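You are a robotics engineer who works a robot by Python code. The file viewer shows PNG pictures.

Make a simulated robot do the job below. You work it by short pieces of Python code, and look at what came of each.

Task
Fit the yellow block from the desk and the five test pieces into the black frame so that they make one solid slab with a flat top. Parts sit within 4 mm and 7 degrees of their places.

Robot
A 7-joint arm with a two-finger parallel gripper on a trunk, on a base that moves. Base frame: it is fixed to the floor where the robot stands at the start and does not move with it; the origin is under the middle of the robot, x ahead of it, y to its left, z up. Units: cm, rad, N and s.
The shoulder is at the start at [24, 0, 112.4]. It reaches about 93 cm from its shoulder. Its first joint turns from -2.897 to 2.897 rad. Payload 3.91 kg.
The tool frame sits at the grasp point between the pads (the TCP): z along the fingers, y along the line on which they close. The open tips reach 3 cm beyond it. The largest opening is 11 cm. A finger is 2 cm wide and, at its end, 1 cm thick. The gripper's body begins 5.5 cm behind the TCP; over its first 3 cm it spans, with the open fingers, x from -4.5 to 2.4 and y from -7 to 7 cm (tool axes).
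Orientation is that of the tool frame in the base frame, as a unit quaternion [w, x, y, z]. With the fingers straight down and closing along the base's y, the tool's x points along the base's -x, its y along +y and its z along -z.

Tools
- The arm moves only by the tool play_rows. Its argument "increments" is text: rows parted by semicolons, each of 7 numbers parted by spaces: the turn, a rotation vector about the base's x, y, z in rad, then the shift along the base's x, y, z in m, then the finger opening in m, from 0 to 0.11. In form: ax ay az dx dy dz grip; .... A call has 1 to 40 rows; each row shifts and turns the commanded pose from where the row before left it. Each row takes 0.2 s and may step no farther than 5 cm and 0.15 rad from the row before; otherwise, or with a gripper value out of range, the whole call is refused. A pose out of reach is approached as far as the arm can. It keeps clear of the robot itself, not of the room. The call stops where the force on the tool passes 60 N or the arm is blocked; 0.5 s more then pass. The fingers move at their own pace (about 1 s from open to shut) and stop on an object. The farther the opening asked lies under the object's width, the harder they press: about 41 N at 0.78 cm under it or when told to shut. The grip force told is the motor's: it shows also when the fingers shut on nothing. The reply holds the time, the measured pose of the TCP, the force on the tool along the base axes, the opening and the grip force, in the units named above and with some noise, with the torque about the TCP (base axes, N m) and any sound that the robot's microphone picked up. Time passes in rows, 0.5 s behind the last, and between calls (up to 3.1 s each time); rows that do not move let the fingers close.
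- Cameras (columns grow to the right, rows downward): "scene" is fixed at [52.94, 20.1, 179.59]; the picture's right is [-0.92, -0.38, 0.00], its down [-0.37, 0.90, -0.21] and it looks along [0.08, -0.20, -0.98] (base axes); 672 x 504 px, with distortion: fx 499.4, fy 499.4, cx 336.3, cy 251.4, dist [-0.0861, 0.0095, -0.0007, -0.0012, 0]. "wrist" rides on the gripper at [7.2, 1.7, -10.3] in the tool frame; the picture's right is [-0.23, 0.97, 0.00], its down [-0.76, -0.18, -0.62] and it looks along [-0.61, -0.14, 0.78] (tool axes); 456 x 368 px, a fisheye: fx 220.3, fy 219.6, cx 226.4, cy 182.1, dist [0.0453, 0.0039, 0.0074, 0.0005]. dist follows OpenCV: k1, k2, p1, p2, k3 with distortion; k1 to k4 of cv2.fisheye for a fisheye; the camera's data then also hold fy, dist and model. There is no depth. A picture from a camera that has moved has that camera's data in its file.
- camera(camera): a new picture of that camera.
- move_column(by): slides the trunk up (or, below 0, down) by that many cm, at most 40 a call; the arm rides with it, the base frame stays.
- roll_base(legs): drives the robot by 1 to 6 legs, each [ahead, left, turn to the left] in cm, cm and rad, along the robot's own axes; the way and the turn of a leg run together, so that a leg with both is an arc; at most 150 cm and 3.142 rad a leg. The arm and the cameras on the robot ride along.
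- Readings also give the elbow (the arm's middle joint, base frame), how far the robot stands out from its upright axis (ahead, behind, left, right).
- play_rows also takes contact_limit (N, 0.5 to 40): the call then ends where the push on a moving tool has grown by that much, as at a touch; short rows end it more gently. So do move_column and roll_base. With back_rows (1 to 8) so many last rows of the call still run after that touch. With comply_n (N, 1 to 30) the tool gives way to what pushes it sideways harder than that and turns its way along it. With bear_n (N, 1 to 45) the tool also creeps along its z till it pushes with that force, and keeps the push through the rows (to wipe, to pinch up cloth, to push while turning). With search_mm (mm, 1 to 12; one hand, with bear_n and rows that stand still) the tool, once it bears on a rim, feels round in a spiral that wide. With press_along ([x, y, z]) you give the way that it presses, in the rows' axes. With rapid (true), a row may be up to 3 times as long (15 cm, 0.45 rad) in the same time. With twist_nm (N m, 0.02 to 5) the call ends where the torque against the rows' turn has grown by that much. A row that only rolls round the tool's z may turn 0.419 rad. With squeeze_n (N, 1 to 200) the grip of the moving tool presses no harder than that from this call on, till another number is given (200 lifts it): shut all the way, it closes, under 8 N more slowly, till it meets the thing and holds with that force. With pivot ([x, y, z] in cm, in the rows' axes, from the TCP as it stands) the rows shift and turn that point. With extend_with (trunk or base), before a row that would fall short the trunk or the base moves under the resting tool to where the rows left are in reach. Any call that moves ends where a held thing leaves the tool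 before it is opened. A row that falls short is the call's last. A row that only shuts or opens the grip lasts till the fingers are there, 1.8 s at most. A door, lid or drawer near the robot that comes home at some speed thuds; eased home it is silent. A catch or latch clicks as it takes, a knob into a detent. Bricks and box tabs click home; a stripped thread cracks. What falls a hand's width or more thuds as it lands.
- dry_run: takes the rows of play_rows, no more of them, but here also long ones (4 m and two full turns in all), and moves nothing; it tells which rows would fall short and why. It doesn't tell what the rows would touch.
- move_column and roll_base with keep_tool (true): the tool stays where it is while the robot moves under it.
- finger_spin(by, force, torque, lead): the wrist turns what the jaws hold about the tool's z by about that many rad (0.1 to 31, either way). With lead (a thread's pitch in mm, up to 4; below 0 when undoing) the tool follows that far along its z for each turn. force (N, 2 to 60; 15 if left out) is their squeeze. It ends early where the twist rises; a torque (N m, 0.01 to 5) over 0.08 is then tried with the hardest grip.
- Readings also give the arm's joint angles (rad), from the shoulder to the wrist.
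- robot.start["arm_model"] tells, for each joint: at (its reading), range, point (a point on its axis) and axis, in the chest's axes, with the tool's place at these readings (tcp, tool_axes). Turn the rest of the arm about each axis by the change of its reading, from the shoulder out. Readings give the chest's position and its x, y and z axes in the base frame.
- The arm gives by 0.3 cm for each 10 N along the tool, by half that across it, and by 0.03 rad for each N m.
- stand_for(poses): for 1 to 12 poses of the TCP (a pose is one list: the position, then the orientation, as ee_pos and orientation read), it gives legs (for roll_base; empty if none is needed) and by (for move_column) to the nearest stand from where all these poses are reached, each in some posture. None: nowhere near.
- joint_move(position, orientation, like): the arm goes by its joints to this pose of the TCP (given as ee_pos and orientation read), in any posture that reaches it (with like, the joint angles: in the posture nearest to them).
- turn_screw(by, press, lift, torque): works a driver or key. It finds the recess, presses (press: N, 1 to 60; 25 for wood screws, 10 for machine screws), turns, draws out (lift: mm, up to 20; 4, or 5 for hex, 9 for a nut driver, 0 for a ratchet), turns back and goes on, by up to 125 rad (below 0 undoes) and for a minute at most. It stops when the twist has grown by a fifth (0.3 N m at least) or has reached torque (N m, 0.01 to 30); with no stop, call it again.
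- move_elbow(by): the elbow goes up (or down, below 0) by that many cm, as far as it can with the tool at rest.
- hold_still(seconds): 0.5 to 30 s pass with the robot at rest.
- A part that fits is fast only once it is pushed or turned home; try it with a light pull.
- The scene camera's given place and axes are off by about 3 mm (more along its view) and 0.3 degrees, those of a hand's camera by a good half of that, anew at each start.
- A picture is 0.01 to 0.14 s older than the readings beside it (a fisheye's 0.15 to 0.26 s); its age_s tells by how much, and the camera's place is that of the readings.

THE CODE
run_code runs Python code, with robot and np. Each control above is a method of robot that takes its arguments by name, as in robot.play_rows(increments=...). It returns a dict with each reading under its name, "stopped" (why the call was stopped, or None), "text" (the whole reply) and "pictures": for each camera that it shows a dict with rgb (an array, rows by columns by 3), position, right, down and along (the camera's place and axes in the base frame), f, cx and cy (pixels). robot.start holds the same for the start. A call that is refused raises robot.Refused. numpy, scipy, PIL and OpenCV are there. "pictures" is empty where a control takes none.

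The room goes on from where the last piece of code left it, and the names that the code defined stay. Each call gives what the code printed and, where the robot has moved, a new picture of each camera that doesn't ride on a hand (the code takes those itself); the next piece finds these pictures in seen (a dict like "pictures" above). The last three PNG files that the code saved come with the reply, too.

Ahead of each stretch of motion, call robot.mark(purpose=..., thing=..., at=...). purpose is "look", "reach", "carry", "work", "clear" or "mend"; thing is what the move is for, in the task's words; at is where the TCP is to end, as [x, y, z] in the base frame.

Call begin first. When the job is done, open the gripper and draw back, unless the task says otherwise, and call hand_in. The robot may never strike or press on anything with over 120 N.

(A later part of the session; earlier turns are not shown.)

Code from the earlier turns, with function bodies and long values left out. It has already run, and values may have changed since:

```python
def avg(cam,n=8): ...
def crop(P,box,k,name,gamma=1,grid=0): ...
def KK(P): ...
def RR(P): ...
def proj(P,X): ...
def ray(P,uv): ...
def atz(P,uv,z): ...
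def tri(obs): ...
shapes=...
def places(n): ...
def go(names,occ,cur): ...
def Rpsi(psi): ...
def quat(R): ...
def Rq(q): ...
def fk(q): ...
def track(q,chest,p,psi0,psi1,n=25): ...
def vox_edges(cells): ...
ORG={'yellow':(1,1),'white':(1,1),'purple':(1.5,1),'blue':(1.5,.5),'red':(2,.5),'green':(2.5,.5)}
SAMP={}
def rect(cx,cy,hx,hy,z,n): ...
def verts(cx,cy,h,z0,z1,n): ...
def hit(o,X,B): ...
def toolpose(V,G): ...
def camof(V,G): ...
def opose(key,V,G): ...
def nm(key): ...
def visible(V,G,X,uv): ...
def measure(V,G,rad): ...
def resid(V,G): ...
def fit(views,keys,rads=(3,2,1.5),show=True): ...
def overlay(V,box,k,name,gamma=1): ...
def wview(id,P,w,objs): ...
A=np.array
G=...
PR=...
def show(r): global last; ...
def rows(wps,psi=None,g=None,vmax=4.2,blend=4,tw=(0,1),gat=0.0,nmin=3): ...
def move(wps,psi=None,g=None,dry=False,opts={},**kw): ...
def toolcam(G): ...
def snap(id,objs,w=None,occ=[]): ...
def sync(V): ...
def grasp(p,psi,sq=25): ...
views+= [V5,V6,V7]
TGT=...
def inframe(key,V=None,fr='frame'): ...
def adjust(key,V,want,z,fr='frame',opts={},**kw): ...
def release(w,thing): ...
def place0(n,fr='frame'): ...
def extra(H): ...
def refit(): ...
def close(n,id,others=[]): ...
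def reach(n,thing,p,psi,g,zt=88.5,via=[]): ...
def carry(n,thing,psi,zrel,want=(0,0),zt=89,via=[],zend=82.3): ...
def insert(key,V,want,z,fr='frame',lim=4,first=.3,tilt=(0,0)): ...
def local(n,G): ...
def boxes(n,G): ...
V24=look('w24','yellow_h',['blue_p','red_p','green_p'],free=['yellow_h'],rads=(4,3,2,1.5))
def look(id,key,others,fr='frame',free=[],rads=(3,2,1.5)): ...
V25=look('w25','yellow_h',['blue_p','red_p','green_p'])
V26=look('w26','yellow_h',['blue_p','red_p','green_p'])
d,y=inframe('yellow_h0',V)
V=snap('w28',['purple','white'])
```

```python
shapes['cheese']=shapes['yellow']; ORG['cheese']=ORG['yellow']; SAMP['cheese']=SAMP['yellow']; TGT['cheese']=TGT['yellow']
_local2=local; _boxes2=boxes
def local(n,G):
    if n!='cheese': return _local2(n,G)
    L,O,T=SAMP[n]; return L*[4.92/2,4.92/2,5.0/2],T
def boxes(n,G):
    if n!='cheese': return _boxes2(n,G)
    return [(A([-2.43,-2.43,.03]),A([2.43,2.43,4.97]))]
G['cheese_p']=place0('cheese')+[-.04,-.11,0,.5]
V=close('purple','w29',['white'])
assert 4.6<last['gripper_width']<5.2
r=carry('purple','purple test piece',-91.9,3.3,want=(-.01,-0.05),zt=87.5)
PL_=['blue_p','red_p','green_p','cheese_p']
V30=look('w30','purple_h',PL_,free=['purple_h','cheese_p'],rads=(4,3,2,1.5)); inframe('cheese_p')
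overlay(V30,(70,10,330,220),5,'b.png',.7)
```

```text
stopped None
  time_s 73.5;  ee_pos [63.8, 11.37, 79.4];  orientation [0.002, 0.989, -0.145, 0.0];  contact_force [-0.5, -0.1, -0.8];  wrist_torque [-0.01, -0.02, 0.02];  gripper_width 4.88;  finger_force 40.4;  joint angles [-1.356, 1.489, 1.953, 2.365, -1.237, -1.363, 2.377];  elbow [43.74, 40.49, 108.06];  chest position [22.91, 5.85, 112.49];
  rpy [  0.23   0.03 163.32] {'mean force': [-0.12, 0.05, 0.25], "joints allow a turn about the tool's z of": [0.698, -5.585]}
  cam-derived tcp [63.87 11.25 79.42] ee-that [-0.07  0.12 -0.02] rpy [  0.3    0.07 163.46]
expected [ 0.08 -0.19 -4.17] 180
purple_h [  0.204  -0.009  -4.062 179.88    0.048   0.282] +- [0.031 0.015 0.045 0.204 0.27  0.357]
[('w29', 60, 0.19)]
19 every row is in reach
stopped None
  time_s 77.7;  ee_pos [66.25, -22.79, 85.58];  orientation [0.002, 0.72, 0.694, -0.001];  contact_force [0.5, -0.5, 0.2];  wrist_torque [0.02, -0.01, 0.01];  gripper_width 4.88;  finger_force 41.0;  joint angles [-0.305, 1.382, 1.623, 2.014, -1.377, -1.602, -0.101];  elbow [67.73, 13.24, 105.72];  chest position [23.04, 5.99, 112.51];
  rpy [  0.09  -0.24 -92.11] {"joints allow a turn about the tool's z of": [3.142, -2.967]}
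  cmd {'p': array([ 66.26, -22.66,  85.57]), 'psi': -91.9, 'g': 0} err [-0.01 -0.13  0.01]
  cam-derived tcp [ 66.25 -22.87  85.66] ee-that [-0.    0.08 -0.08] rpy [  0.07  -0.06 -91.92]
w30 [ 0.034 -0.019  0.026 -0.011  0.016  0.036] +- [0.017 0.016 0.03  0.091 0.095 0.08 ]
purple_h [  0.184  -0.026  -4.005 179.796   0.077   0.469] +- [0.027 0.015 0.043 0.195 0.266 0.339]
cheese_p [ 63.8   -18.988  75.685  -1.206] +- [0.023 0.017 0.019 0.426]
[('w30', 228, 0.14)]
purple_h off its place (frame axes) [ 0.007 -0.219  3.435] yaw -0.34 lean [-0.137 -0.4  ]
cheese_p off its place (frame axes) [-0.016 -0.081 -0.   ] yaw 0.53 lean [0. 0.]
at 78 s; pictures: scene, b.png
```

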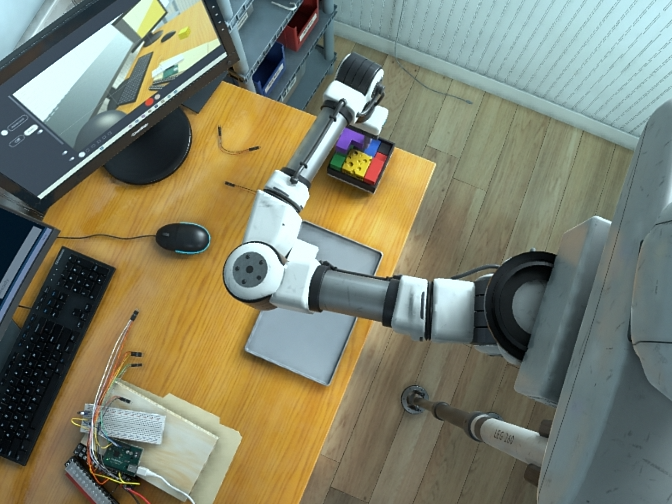

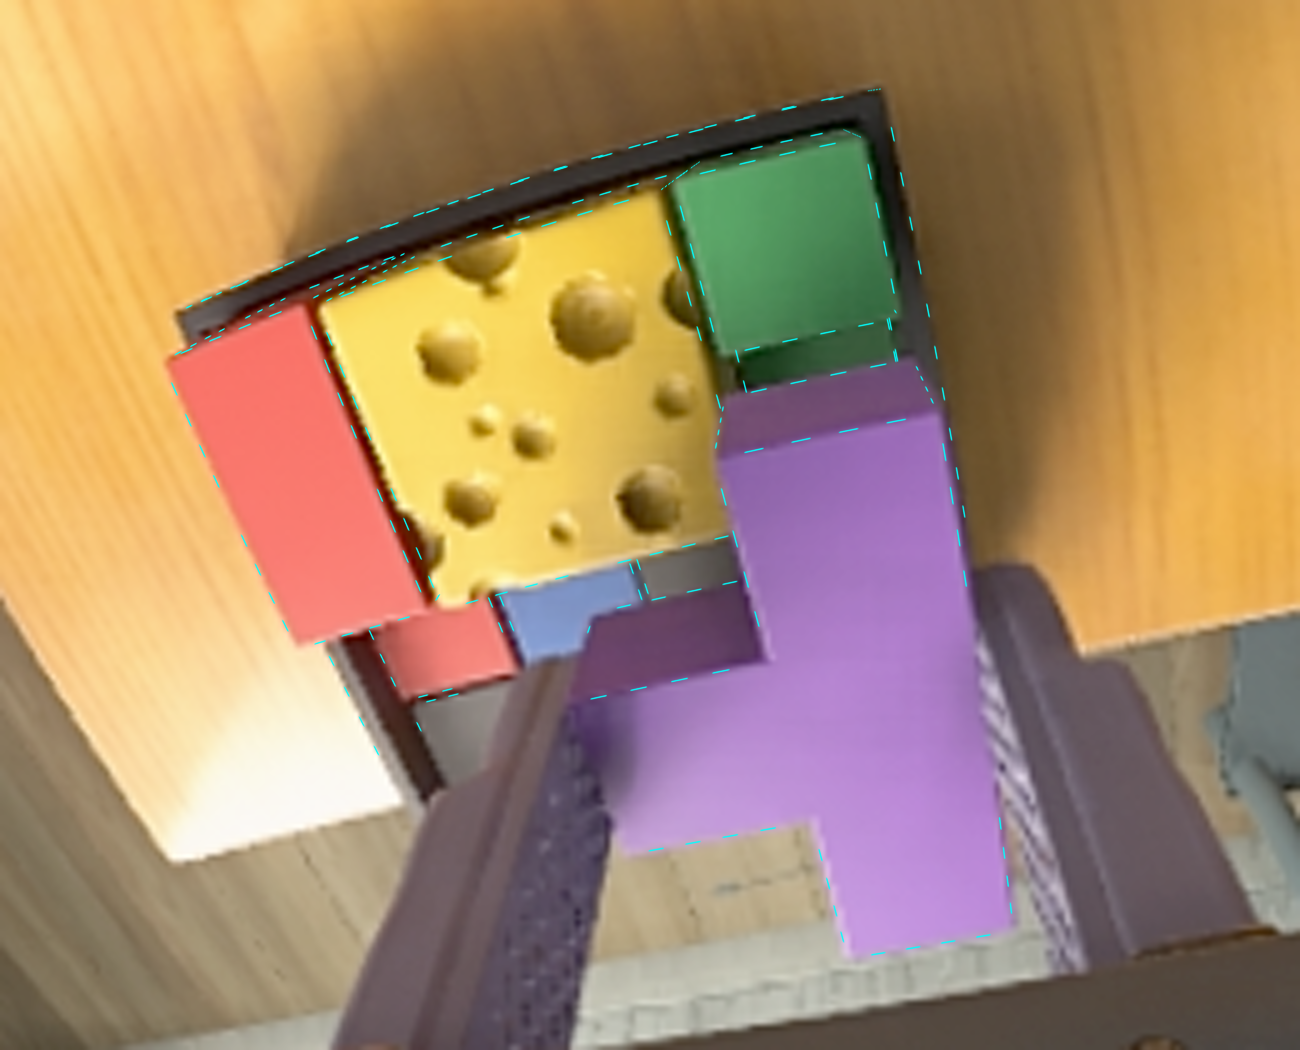

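```python
adjust('purple_h',V30,(-.02,-.09),2.8,vmax=.4,nmin=2)
V31=look('w31','purple_h',PL_)
fit(views,[k for k in G if k not in('yellow_h0',)],rads=(2,1.5),show=False)
for k in PL_: inframe(k)
inframe('purple_h',V31); print(G['purple_h'])
overlay(V31,(70,10,330,220),5,'b.png',.7)
```

```text
purple_h off its place (frame axes) [ 0.007 -0.219  3.435] yaw -0.34 lean [-0.137 -0.4  ]
stopped None
  time_s 78.4;  ee_pos [66.22, -22.57, 84.83];  orientation [0.002, 0.717, 0.697, 0.0];  contact_force [-0.4, -0.1, -0.6];  wrist_torque [-0.04, 0.03, 0.0];  gripper_width 4.88;  finger_force 40.6;  joint angles [-0.311, 1.374, 1.635, 2.018, -1.363, -1.597, -0.11];  elbow [67.71, 13.59, 105.36];  chest position [23.04, 5.99, 112.51];
  rpy [  0.16  -0.16 -91.62] {"joints allow a turn about the tool's z of": [3.142, -2.967]}
  cmd {'p': array([ 66.24, -22.53,  84.94]), 'psi': np.float64(-91.55600333861376), 'g': 0} err [-0.02 -0.04 -0.11]
  cam-derived tcp [ 66.12 -22.66  85.1 ] ee-that [ 0.1   0.09 -0.27] rpy [  0.08  -0.05 -91.54]
w31 [-0.046  0.006  0.139  0.016  0.028  0.016] +- [0.016 0.021 0.03  0.096 0.096 0.091]
[('w31', 152, 0.21)]
purple_h off its place (frame axes) [-0.162  0.018  2.891] yaw 0.01 lean [-0.124 -0.438]
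blue_p off its place (frame axes) [ 0.017 -0.069 -0.016] yaw -0.05 lean [0. 0.]
red_p off its place (frame axes) [-0.044 -0.016 -0.006] yaw -0.12 lean [0. 0.]
green_p off its place (frame axes) [ 0.041 -0.007 -0.006] yaw -0.44 lean [0. 0.]
cheese_p off its place (frame axes) [-0.023 -0.092 -0.003] yaw 0.42 lean [0. 0.]
purple_h off its place (frame axes) [-0.153  0.055  2.948] yaw -0.16 lean [-0.098 -0.541]
[  0.16  -0.03  -3.99 179.68   0.06   0.57]
at 78 s; pictures: scene, b.png
```

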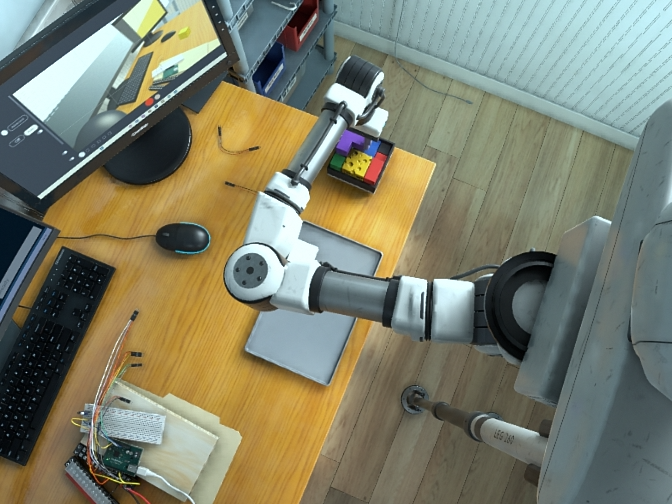

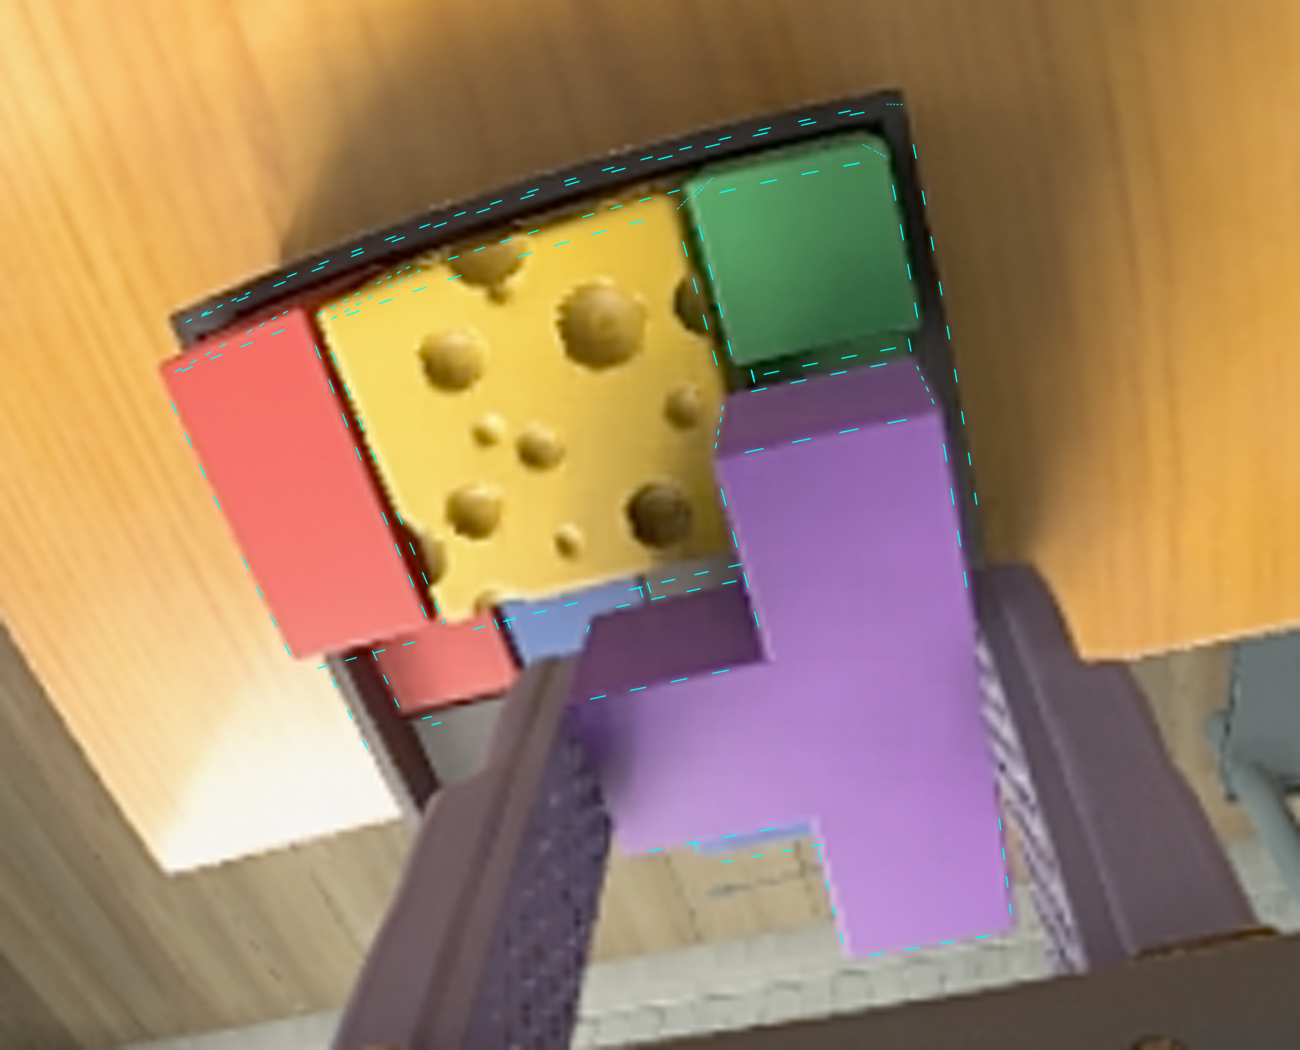

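```python
def multi(V):
    best=None; id=V['id']
    for dx in(-.15,0,.15):
        for dy in(-.2,0,.2):
            G[id]=A([dx,dy,0,0,0,0.]); fit([V],[id],rads=(2.5,1.5),show=False); measure(V,G,1.5)
            e=resid(V,G); w=np.concatenate([m[:,5] for m in V['M'].values()]); sc=(w*np.exp(-(e/w/.6)**2)).sum()
            if best is None or sc>best[0]: best=(sc,G[id].copy())
    G[id]=best[1]; print('multi',best)
multi(V31)
fit(views,[k for k in G if k not in('yellow_h0',)],rads=(2,1.5),show=False)
for k in PL_: inframe(k)
inframe('purple_h',V30);inframe('purple_h',V31); print(G['purple_h'],G['w31'])
overlay(V31,(70,10,330,220),5,'b.png',.7)
```

```text
multi (np.float64(141.86040149702413), array([-0.03, -0.18,  0.14, -0.  ,  0.04, -0.01]))
blue_p off its place (frame axes) [ 0.015 -0.072 -0.017] yaw -0.05 lean [0. 0.]
red_p off its place (frame axes) [-0.048 -0.016 -0.005] yaw -0.15 lean [0. 0.]
green_p off its place (frame axes) [ 0.044 -0.006 -0.006] yaw -0.41 lean [0. 0.]
cheese_p off its place (frame axes) [-0.023 -0.08  -0.002] yaw 0.61 lean [0. 0.]
purple_h off its place (frame axes) [ 0.018 -0.198  3.497] yaw -0.52 lean [-0.113 -0.508]
purple_h off its place (frame axes) [-0.15  -0.145  2.958] yaw -0.18 lean [-0.095 -0.519]
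[  0.16  -0.03  -3.99 179.68   0.06   0.57] [-0.03 -0.17  0.14 -0.01  0.04 -0.01]
at 78 s; pictures: b.png
```

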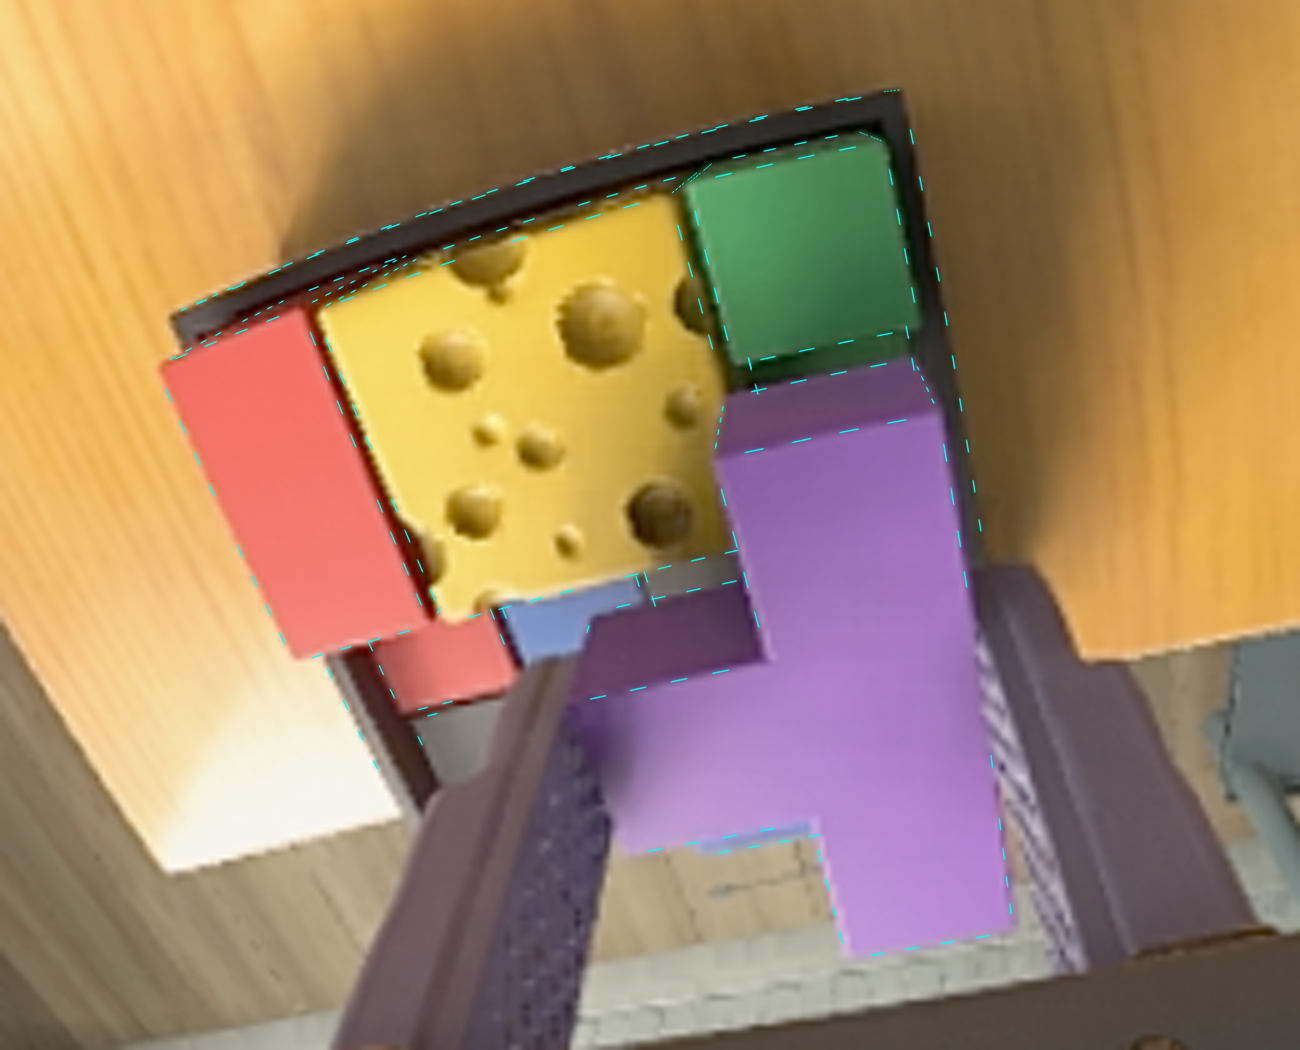

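```python
def look(id,key,others,fr='frame',free=[],rads=(2,1.5)):
    V=snap(id,[fr,key]+others,w=last['gripper_width']+.03); views.append(V); PR[id]=(np.zeros(6),A([.1]*3+[.1]*3)); multi(V)
    fit([V],[id]+free,rads=rads); inframe(key,V,fr); return V
insert('purple_h',V31,(-.03,-0.05),.1,first=.15,lim=5)
V32=look('w32','purple_h',PL_)
overlay(V32,(70,10,330,220),5,'b.png',.7)
```

```text
purple_h off its place (frame axes) [-0.15  -0.145  2.958] yaw -0.18 lean [-0.095 -0.519]
stopped None
  time_s 80.8;  ee_pos [66.38, -22.56, 82.04];  orientation [0.002, 0.717, 0.697, 0.0];  contact_force [0.4, -0.1, -0.1];  wrist_torque [0.01, 0.0, -0.03];  gripper_width 4.88;  finger_force 40.7;  joint angles [-0.314, 1.346, 1.693, 1.995, -1.314, -1.553, -0.094];  elbow [67.2, 13.71, 103.93];  chest position [22.86, 6.03, 112.56];
  rpy [  0.16  -0.16 -91.62] {"joints allow a turn about the tool's z of": [3.142, -3.142]}
{'p': array([ 66.36, -22.44,  82.08]), 'psi': np.float64(-91.37420539543258), 'g': 0}
  cam-derived tcp [ 66.26 -22.46  82.29] ee-that [ 0.12 -0.1  -0.25] rpy [  0.04  -0.09 -91.48]
multi (np.float64(119.37771357082805), array([ 0.02, -0.11,  0.04, -0.01,  0.04,  0.04]))
w32 [ 0.017 -0.13   0.038  0.035  0.037 -0.006] +- [0.011 0.013 0.019 0.091 0.092 0.077]
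[('w32', 204, 0.17)]
purple_h off its place (frame axes) [0.042 0.002 0.049] yaw -0.12 lean [-0.056 -0.514]
at 81 s; pictures: scene, b.png
```

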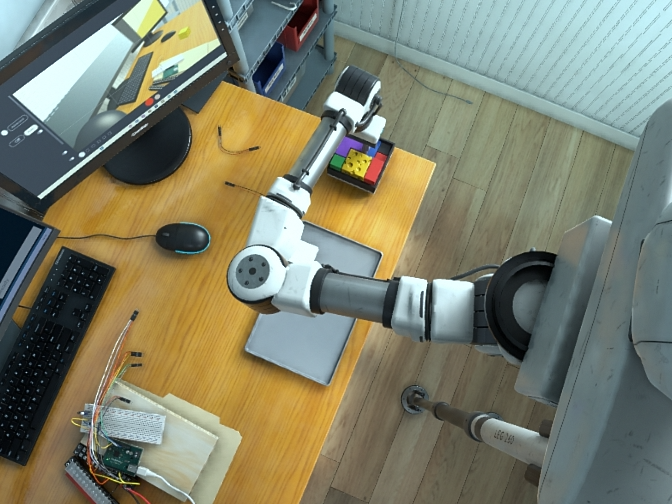

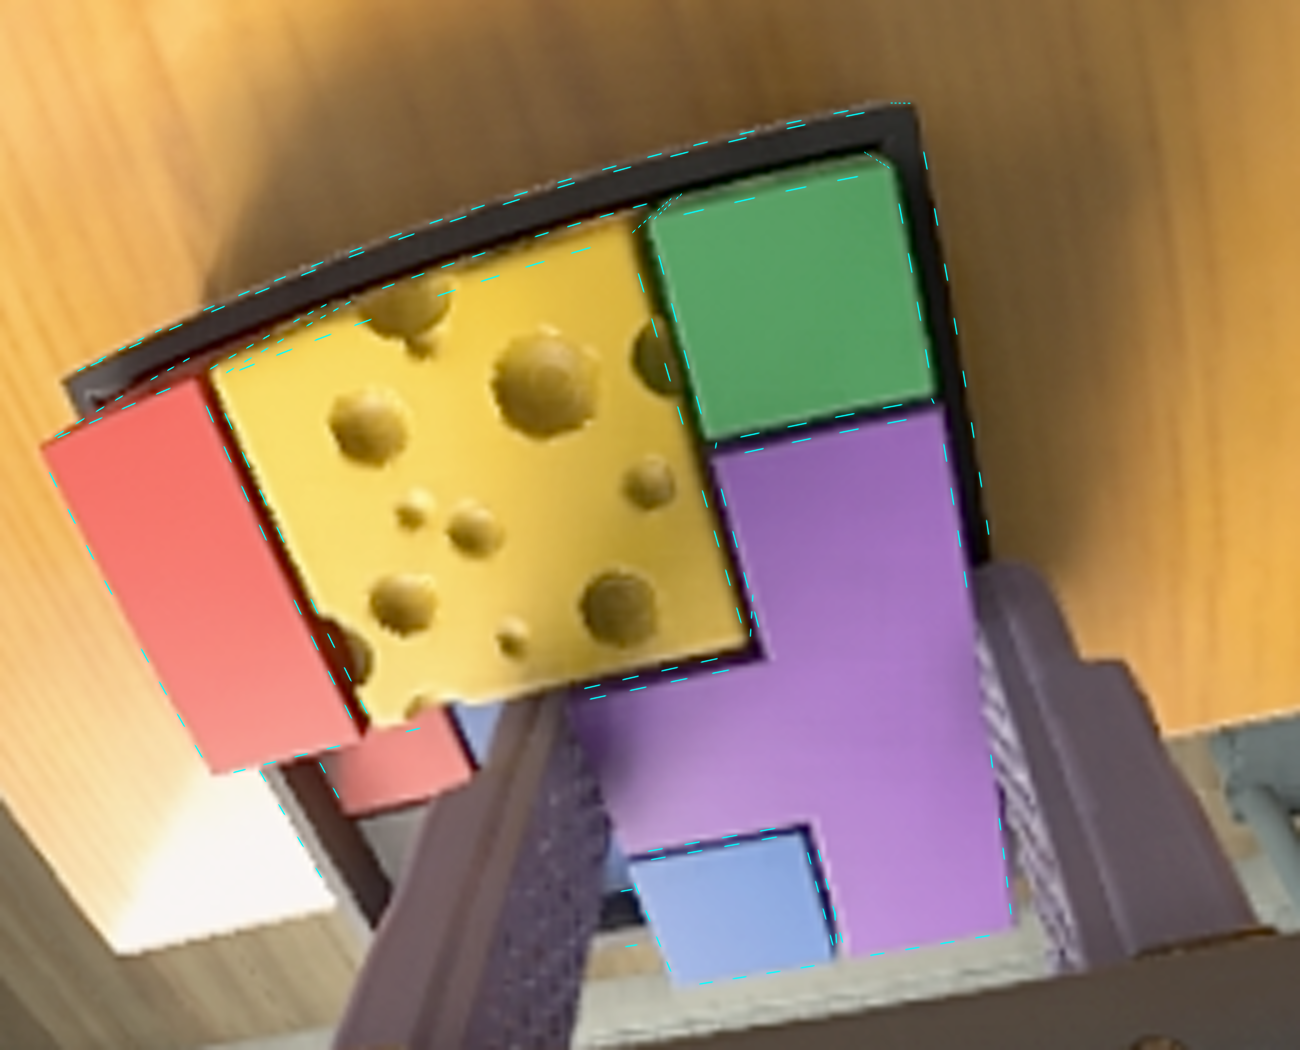

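```python
release(6.0,'purple test piece')
G['purple_p']=place0('purple'); PL_.append('purple_p'); V=snap('w33',['frame']+PL_); views.append(V); PR['w33']=(np.zeros(6),A([.1]*6)); multi(V)
fit([V],['w33','purple_p','cheese_p']); d,y=inframe('purple_p'); inframe('cheese_p')
overlay(V,(70,10,330,220),4,'a.png',.7)
assert np.abs(d).max()<.25
print(G['white'])
reach('white','white test piece',[G['white'][0],G['white'][1]+.05,79.35],-180,7.0,zt=87)
V=snap('w34',['white']); views.append(V); PR['w34']=(np.zeros(6),A([.1]*6))
fit([V],['w34'],rads=(5,4,3,2)); overlay(V,(110,20,340,220),5,'b.png',1); print(toolpose(V,G)[0],G['white'])
```

```text
stopped None
  time_s 81.6;  ee_pos [66.38, -22.56, 82.02];  orientation [0.002, 0.717, 0.697, 0.0];  contact_force [-0.4, 0.4, 0.3];  wrist_torque [-0.02, 0.0, 0.03];  gripper_width 5.99;  finger_force 0.0;  joint angles [-0.314, 1.346, 1.693, 1.995, -1.314, -1.553, -0.094];  elbow [67.2, 13.71, 103.93];  chest position [22.86, 6.03, 112.56];
  rpy [  0.16  -0.16 -91.62] {'mean force': [-0.34, 0.03, -0.04], "joints allow a turn about the tool's z of": [3.142, -3.142]}
  cam-derived tcp [ 66.26 -22.45  82.27] ee-that [ 0.12 -0.11 -0.25] rpy [  0.04  -0.1  -91.47]
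multi (np.float64(116.32417797193611), array([-0.  , -0.16, -0.05,  0.06, -0.03, -0.1 ]))
w33 [ 0.01  -0.143 -0.053  0.003  0.015 -0.052] +- [0.01  0.013 0.017 0.087 0.092 0.075]
purple_p [ 66.305 -22.76   78.159  87.96 ] +- [0.013 0.02  0.019 0.242]
cheese_p [ 63.804 -18.992  75.638  -1.465] +- [0.017 0.018 0.019 0.322]
[('w33', 222, 0.18)]
purple_p off its place (frame axes) [ 0.038  0.046 -0.007] yaw -0.35 lean [0. 0.]
cheese_p off its place (frame axes) [-0.02  -0.09  -0.001] yaw 0.22 lean [0. 0.]
[67.11  2.97 75.34 -0.02]
every row is in reach
stopped None
  time_s 85.5;  ee_pos [67.01, 2.83, 79.34];  orientation [0.001, 1.0, -0.002, -0.001];  contact_force [0.5, 0.2, -0.2];  wrist_torque [0.0, 0.03, -0.02];  gripper_width 7.04;  finger_force 0.1;  joint angles [-1.058, 1.456, 1.908, 2.281, -1.262, -1.395, 1.876];  elbow [53.64, 35.45, 107.01];  chest position [22.86, 6.03, 112.55];
  rpy [  0.11  -0.11 179.77] {"joints allow a turn about the tool's z of": [1.222, -5.061]}
  cmd {'p': array([67.11,  3.02, 79.35]), 'psi': -180, 'g': 7.0} err [-0.1  -0.19 -0.01]
  cam-derived tcp [66.93  2.77 79.42] ee-that [ 0.08  0.06 -0.08] rpy [  0.07  -0.2  179.92]
w34 [ 0.082 -0.112  0.038 -0.008  0.016 -0.008] +- [0.021 0.014 0.039 0.099 0.098 0.097]
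[('w34', 49, 0.29)]
[67.05  2.69 79.42] [67.11  2.97 75.34 -0.02]
at 86 s; pictures: scene, a.png, b.png
```

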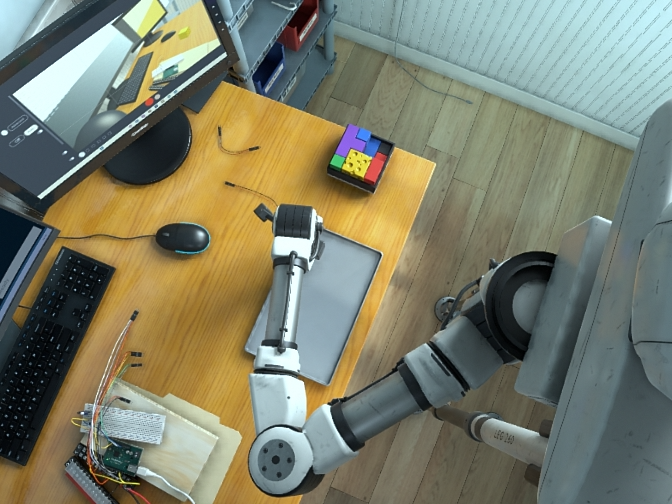

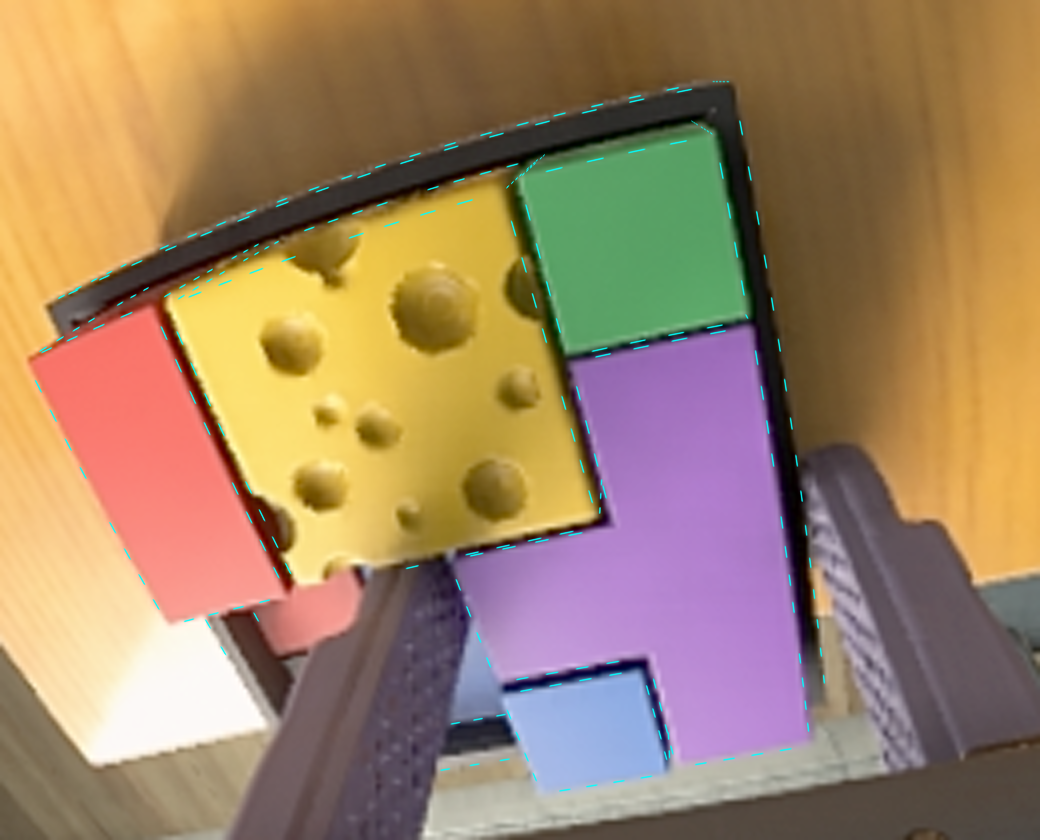

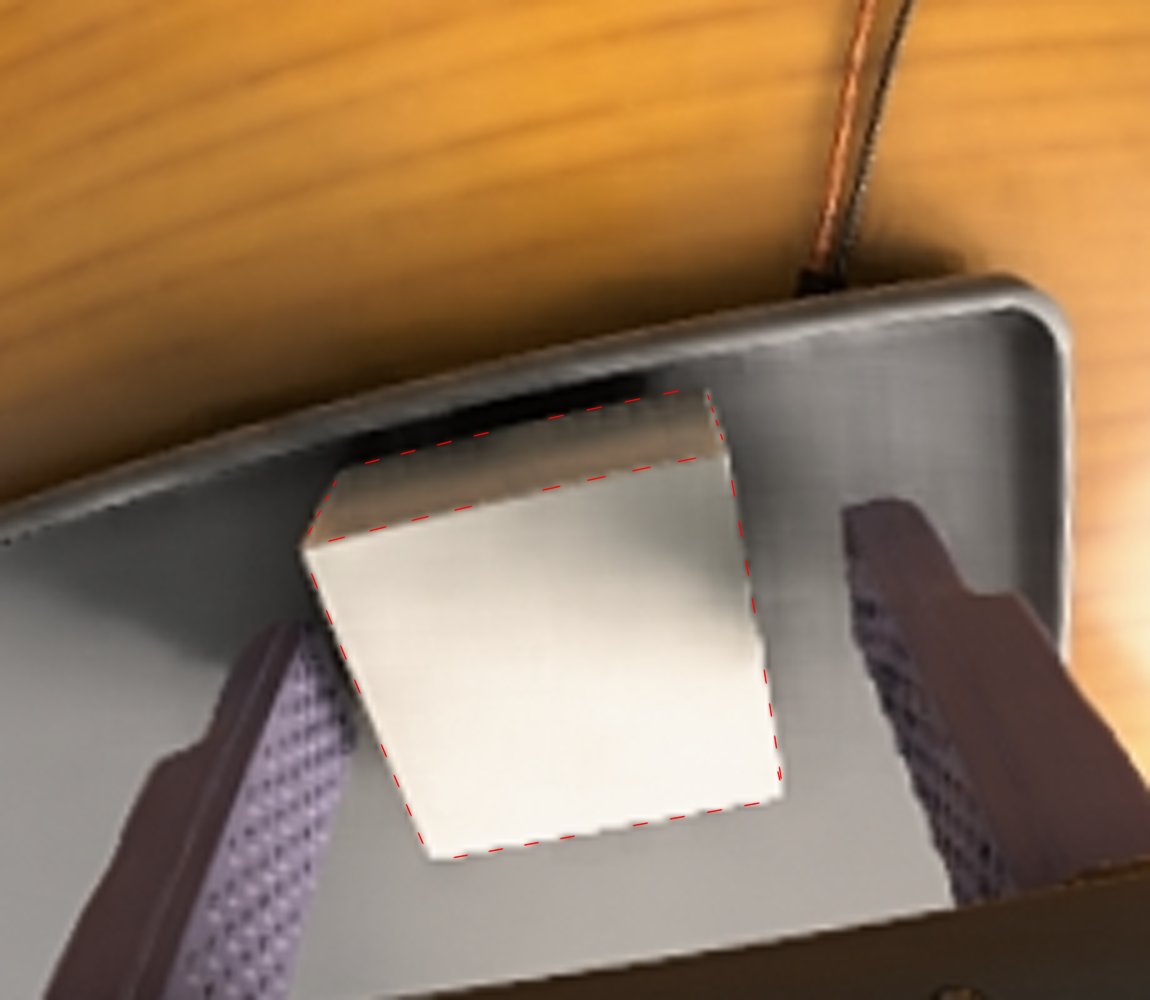

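```python
V=close('white','w35')
assert 4.6<last['gripper_width']<5.2
r=carry('white','white test piece',-181.7,3.15,want=(.04,0.03),zt=87.3,zend=83.8)
V36=look('w36','white_h',PL_,free=['white_h'])
fit(views,[k for k in G if k not in('yellow_h0',)],rads=(2,1.5),show=False)
for k in PL_: inframe(k)
inframe('white_h',V36); print(G['white_h'],G['dim'],G['fdim'])
overlay(V36,(70,10,330,220),5,'b.png',.8)
```

```text
stopped None
  time_s 86.9;  ee_pos [67.0, 2.83, 79.33];  orientation [0.001, 1.0, -0.002, -0.001];  contact_force [0.4, -0.1, 0.4];  wrist_torque [0.0, 0.01, 0.04];  gripper_width 4.88;  finger_force 41.1;  joint angles [-1.058, 1.456, 1.908, 2.281, -1.262, -1.395, 1.874];  elbow [53.33, 35.81, 107.13];  chest position [22.86, 6.03, 112.55];
  rpy [  0.11  -0.11 179.77] {'mean force': [0.0, 0.19, 0.17], "joints allow a turn about the tool's z of": [1.222, -5.061]}
  cam-derived tcp [66.91  2.76 79.41] ee-that [ 0.09  0.07 -0.08] rpy [  0.08  -0.18 179.94]
expected [-0.17 -0.18 -4.03] 180
white_h [ -0.053  -0.008  -3.961 180.02    0.041   0.347] +- [0.023 0.017 0.037 0.237 0.28  0.346]
[('w35', 39, 0.19)]
14 every row is in reach
stopped None
  time_s 90.2;  ee_pos [60.93, -24.17, 85.22];  orientation [0.002, 1.0, -0.014, 0.001];  contact_force [-0.5, -0.6, -0.4];  wrist_torque [-0.01, 0.0, -0.04];  gripper_width 4.88;  finger_force 41.3;  joint angles [-0.241, 1.457, 1.695, 2.112, -1.407, -1.522, 1.288];  elbow [68.48, 11.17, 108.02];  chest position [23.02, 5.9, 112.42];
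  rpy [  0.23   0.12 178.4 ] {"joints allow a turn about the tool's z of": [1.571, -4.363]}
  cmd {'p': array([ 61.11, -23.91,  85.28]), 'psi': -181.7, 'g': 0} err [-0.18 -0.26 -0.06]
  cam-derived tcp [ 60.83 -24.24  85.24] ee-that [ 0.1   0.07 -0.02] rpy [  0.26   0.06 178.54]
multi (np.float64(134.08059568450773), array([ 0.09, -0.01, -0.07, -0.03,  0.  , -0.01]))
w36 [ 0.09  -0.011 -0.074 -0.026  0.006 -0.01 ] +- [0.011 0.014 0.028 0.096 0.095 0.073]
white_h [ -0.063  -0.006  -3.949 179.979   0.021   0.434] +- [0.022 0.015 0.035 0.229 0.276 0.341]
[('w36', 192, 0.18)]
white_h off its place (frame axes) [-0.083 -0.305  3.043] yaw 0.20 lean [-0.489  0.306]
blue_p off its place (frame axes) [ 0.009 -0.072 -0.009] yaw -0.05 lean [0. 0.]
red_p off its place (frame axes) [-0.052 -0.018  0.   ] yaw -0.18 lean [0. 0.]
green_p off its place (frame axes) [0.042 0.015 0.004] yaw -0.39 lean [0. 0.]
cheese_p off its place (frame axes) [-0.023 -0.084 -0.006] yaw 0.33 lean [0. 0.]
purple_p off its place (frame axes) [ 0.044  0.028 -0.021] yaw -0.23 lean [0. 0.]
white_h off its place (frame axes) [-0.08  -0.311  3.051] yaw 0.22 lean [-0.499  0.294]
[ -0.06  -0.    -3.96 179.98   0.02   0.44] [2.55 0.13 2.53] [5.14 5.6  3.37 1.16 2.54]
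at 90 s; pictures: scene, b.png
```

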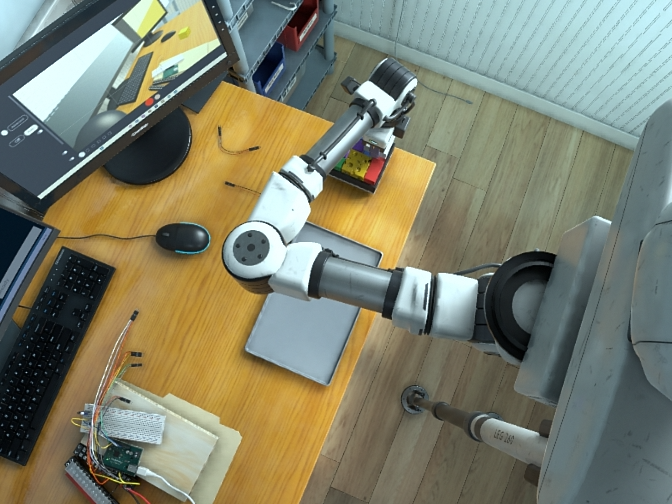

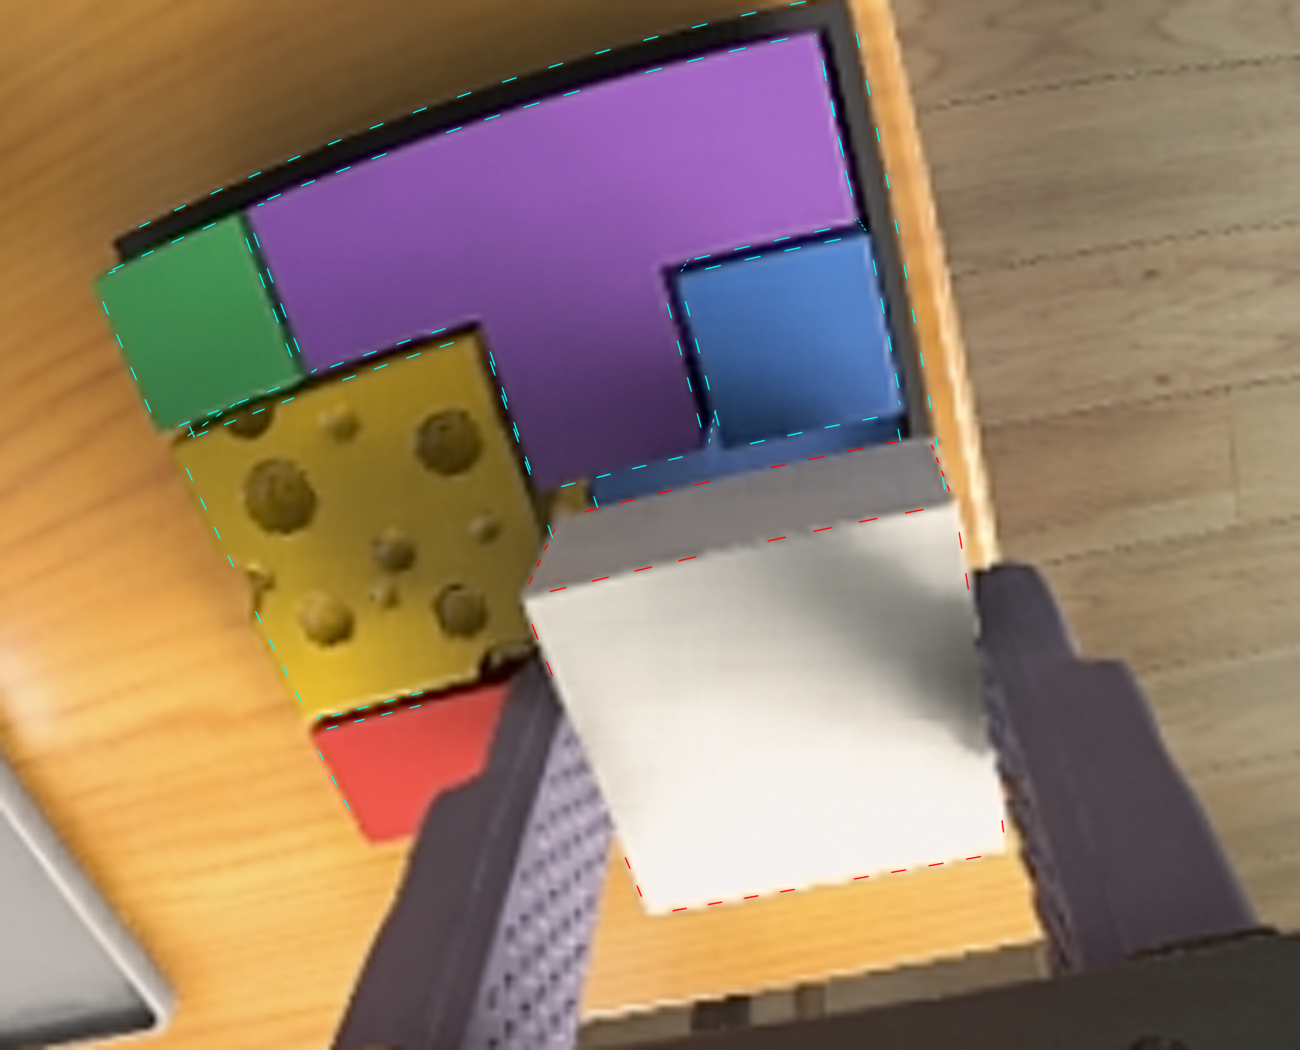

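```python
insert('white_h',V36,(0.0,-0.12),1.8,first=.3,lim=5)
V37=look('w37','white_h',PL_)
overlay(V37,(70,10,330,220),5,'b.png',.8)
```

```text
white_h off its place (frame axes) [-0.08  -0.311  3.051] yaw 0.22 lean [-0.499  0.294]
stopped None
  time_s 91.6;  ee_pos [61.02, -23.75, 83.91];  orientation [0.002, 1.0, -0.017, 0.0];  contact_force [0.6, 0.1, -0.7];  wrist_torque [0.06, 0.02, -0.01];  gripper_width 4.88;  finger_force 40.5;  joint angles [-0.25, 1.442, 1.721, 2.107, -1.381, -1.506, 1.307];  elbow [68.59, 11.32, 107.23];  chest position [23.02, 5.9, 112.42];
  rpy [  0.23   0.   178.05] {"joints allow a turn about the tool's z of": [1.571, -4.363]}
{'p': array([ 61.2 , -23.72,  84.03]), 'psi': np.float64(-181.91790931434952), 'g': 0}
  cam-derived tcp [ 61.2  -23.96  83.96] ee-that [-0.18  0.21 -0.05] rpy [  0.23   0.05 178.04]
multi (np.float64(128.74820482423195), array([-0.02, -0.02, -0.  , -0.02,  0.01,  0.02]))
w37 [-0.021 -0.021 -0.002 -0.024  0.01   0.016] +- [0.009 0.012 0.024 0.095 0.095 0.071]
[('w37', 180, 0.17)]
white_h off its place (frame axes) [0.026 0.034 1.821] yaw -0.28 lean [-0.485  0.271]
at 92 s; pictures: scene, b.png
```

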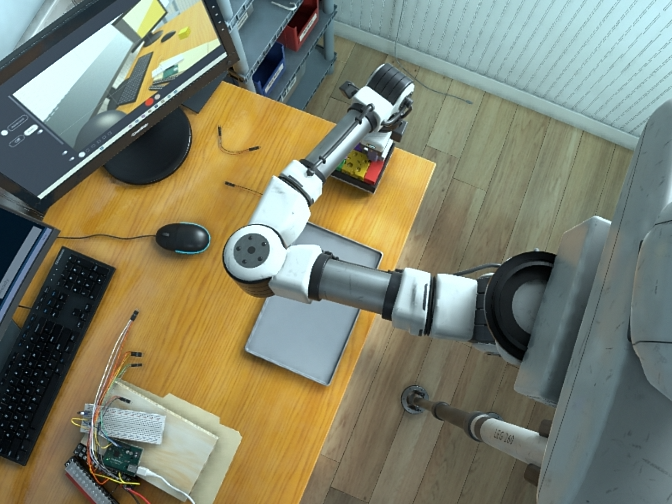

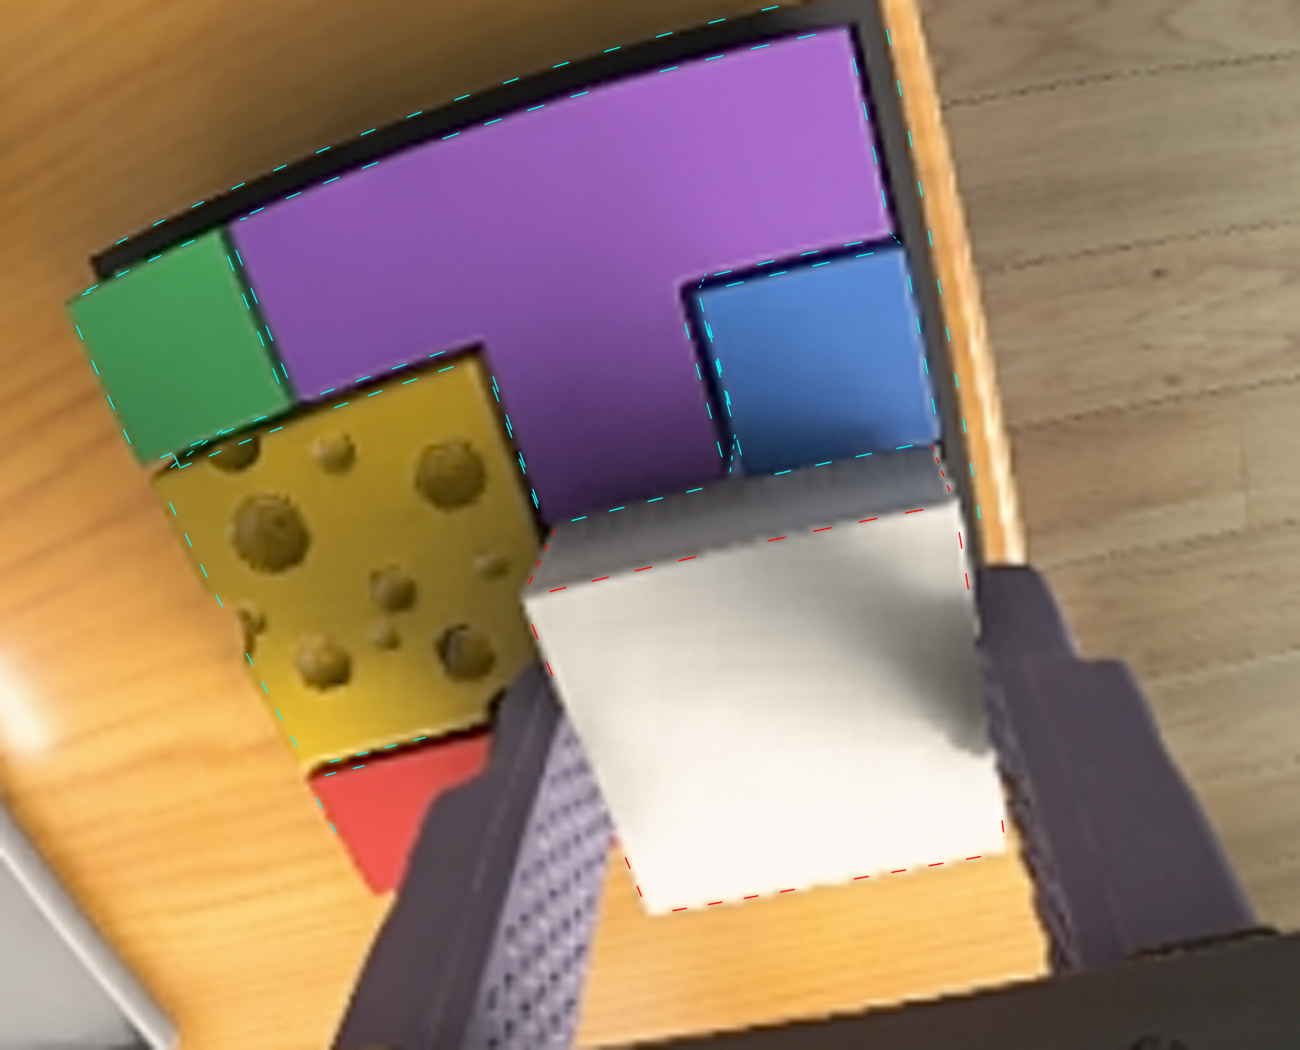

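```python
release(5.6,'white test piece')
G['white_p']=place0('white'); V=snap('w38',['frame']+PL_,occ=['white_p']); PR['w38']=(np.zeros(6),A([.1]*6)); multi(V)
G['white_f']=G.pop('white_p'); V['occ']=[]; V['objs'].append('white_f')
fit([V],['w38','white_f']); inframe('white_f')
overlay(V,(70,10,330,220),4,'a.png',.8); crop(V['P'],(70,10,330,220),4,'b.png');
```

```text
stopped None
  time_s 92.4;  ee_pos [61.01, -23.76, 83.92];  orientation [0.002, 1.0, -0.017, 0.0];  contact_force [-0.3, -0.2, 0.7];  wrist_torque [0.01, 0.0, -0.01];  gripper_width 5.61;  finger_force 0.1;  joint angles [-0.25, 1.442, 1.721, 2.107, -1.381, -1.506, 1.307];  elbow [68.59, 11.32, 107.23];  chest position [23.02, 5.9, 112.42];
  rpy [  0.23   0.   178.05] {'mean force': [0.19, 0.0, -0.13], "joints allow a turn about the tool's z of": [1.571, -4.363]}
  cam-derived tcp [ 61.19 -23.97  83.96] ee-that [-0.18  0.21 -0.04] rpy [  0.24   0.06 178.04]
multi (np.float64(106.04801691585612), array([ 0.  , -0.06, -0.05, -0.01,  0.03, -0.01]))
w38 [ 0.005 -0.058 -0.06  -0.016  0.024  0.   ] +- [0.009 0.011 0.025 0.095 0.094 0.069]
white_f [ 61.214 -23.956  78.097  -1.915] +- [0.028 0.017 0.057 0.387]
[('w38', 193, 0.17)]
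white_f off its place (frame axes) [ 0.089 -0.032 -0.056] yaw -0.23 lean [0. 0.]
at 92 s; pictures: scene, a.png, b.png
```

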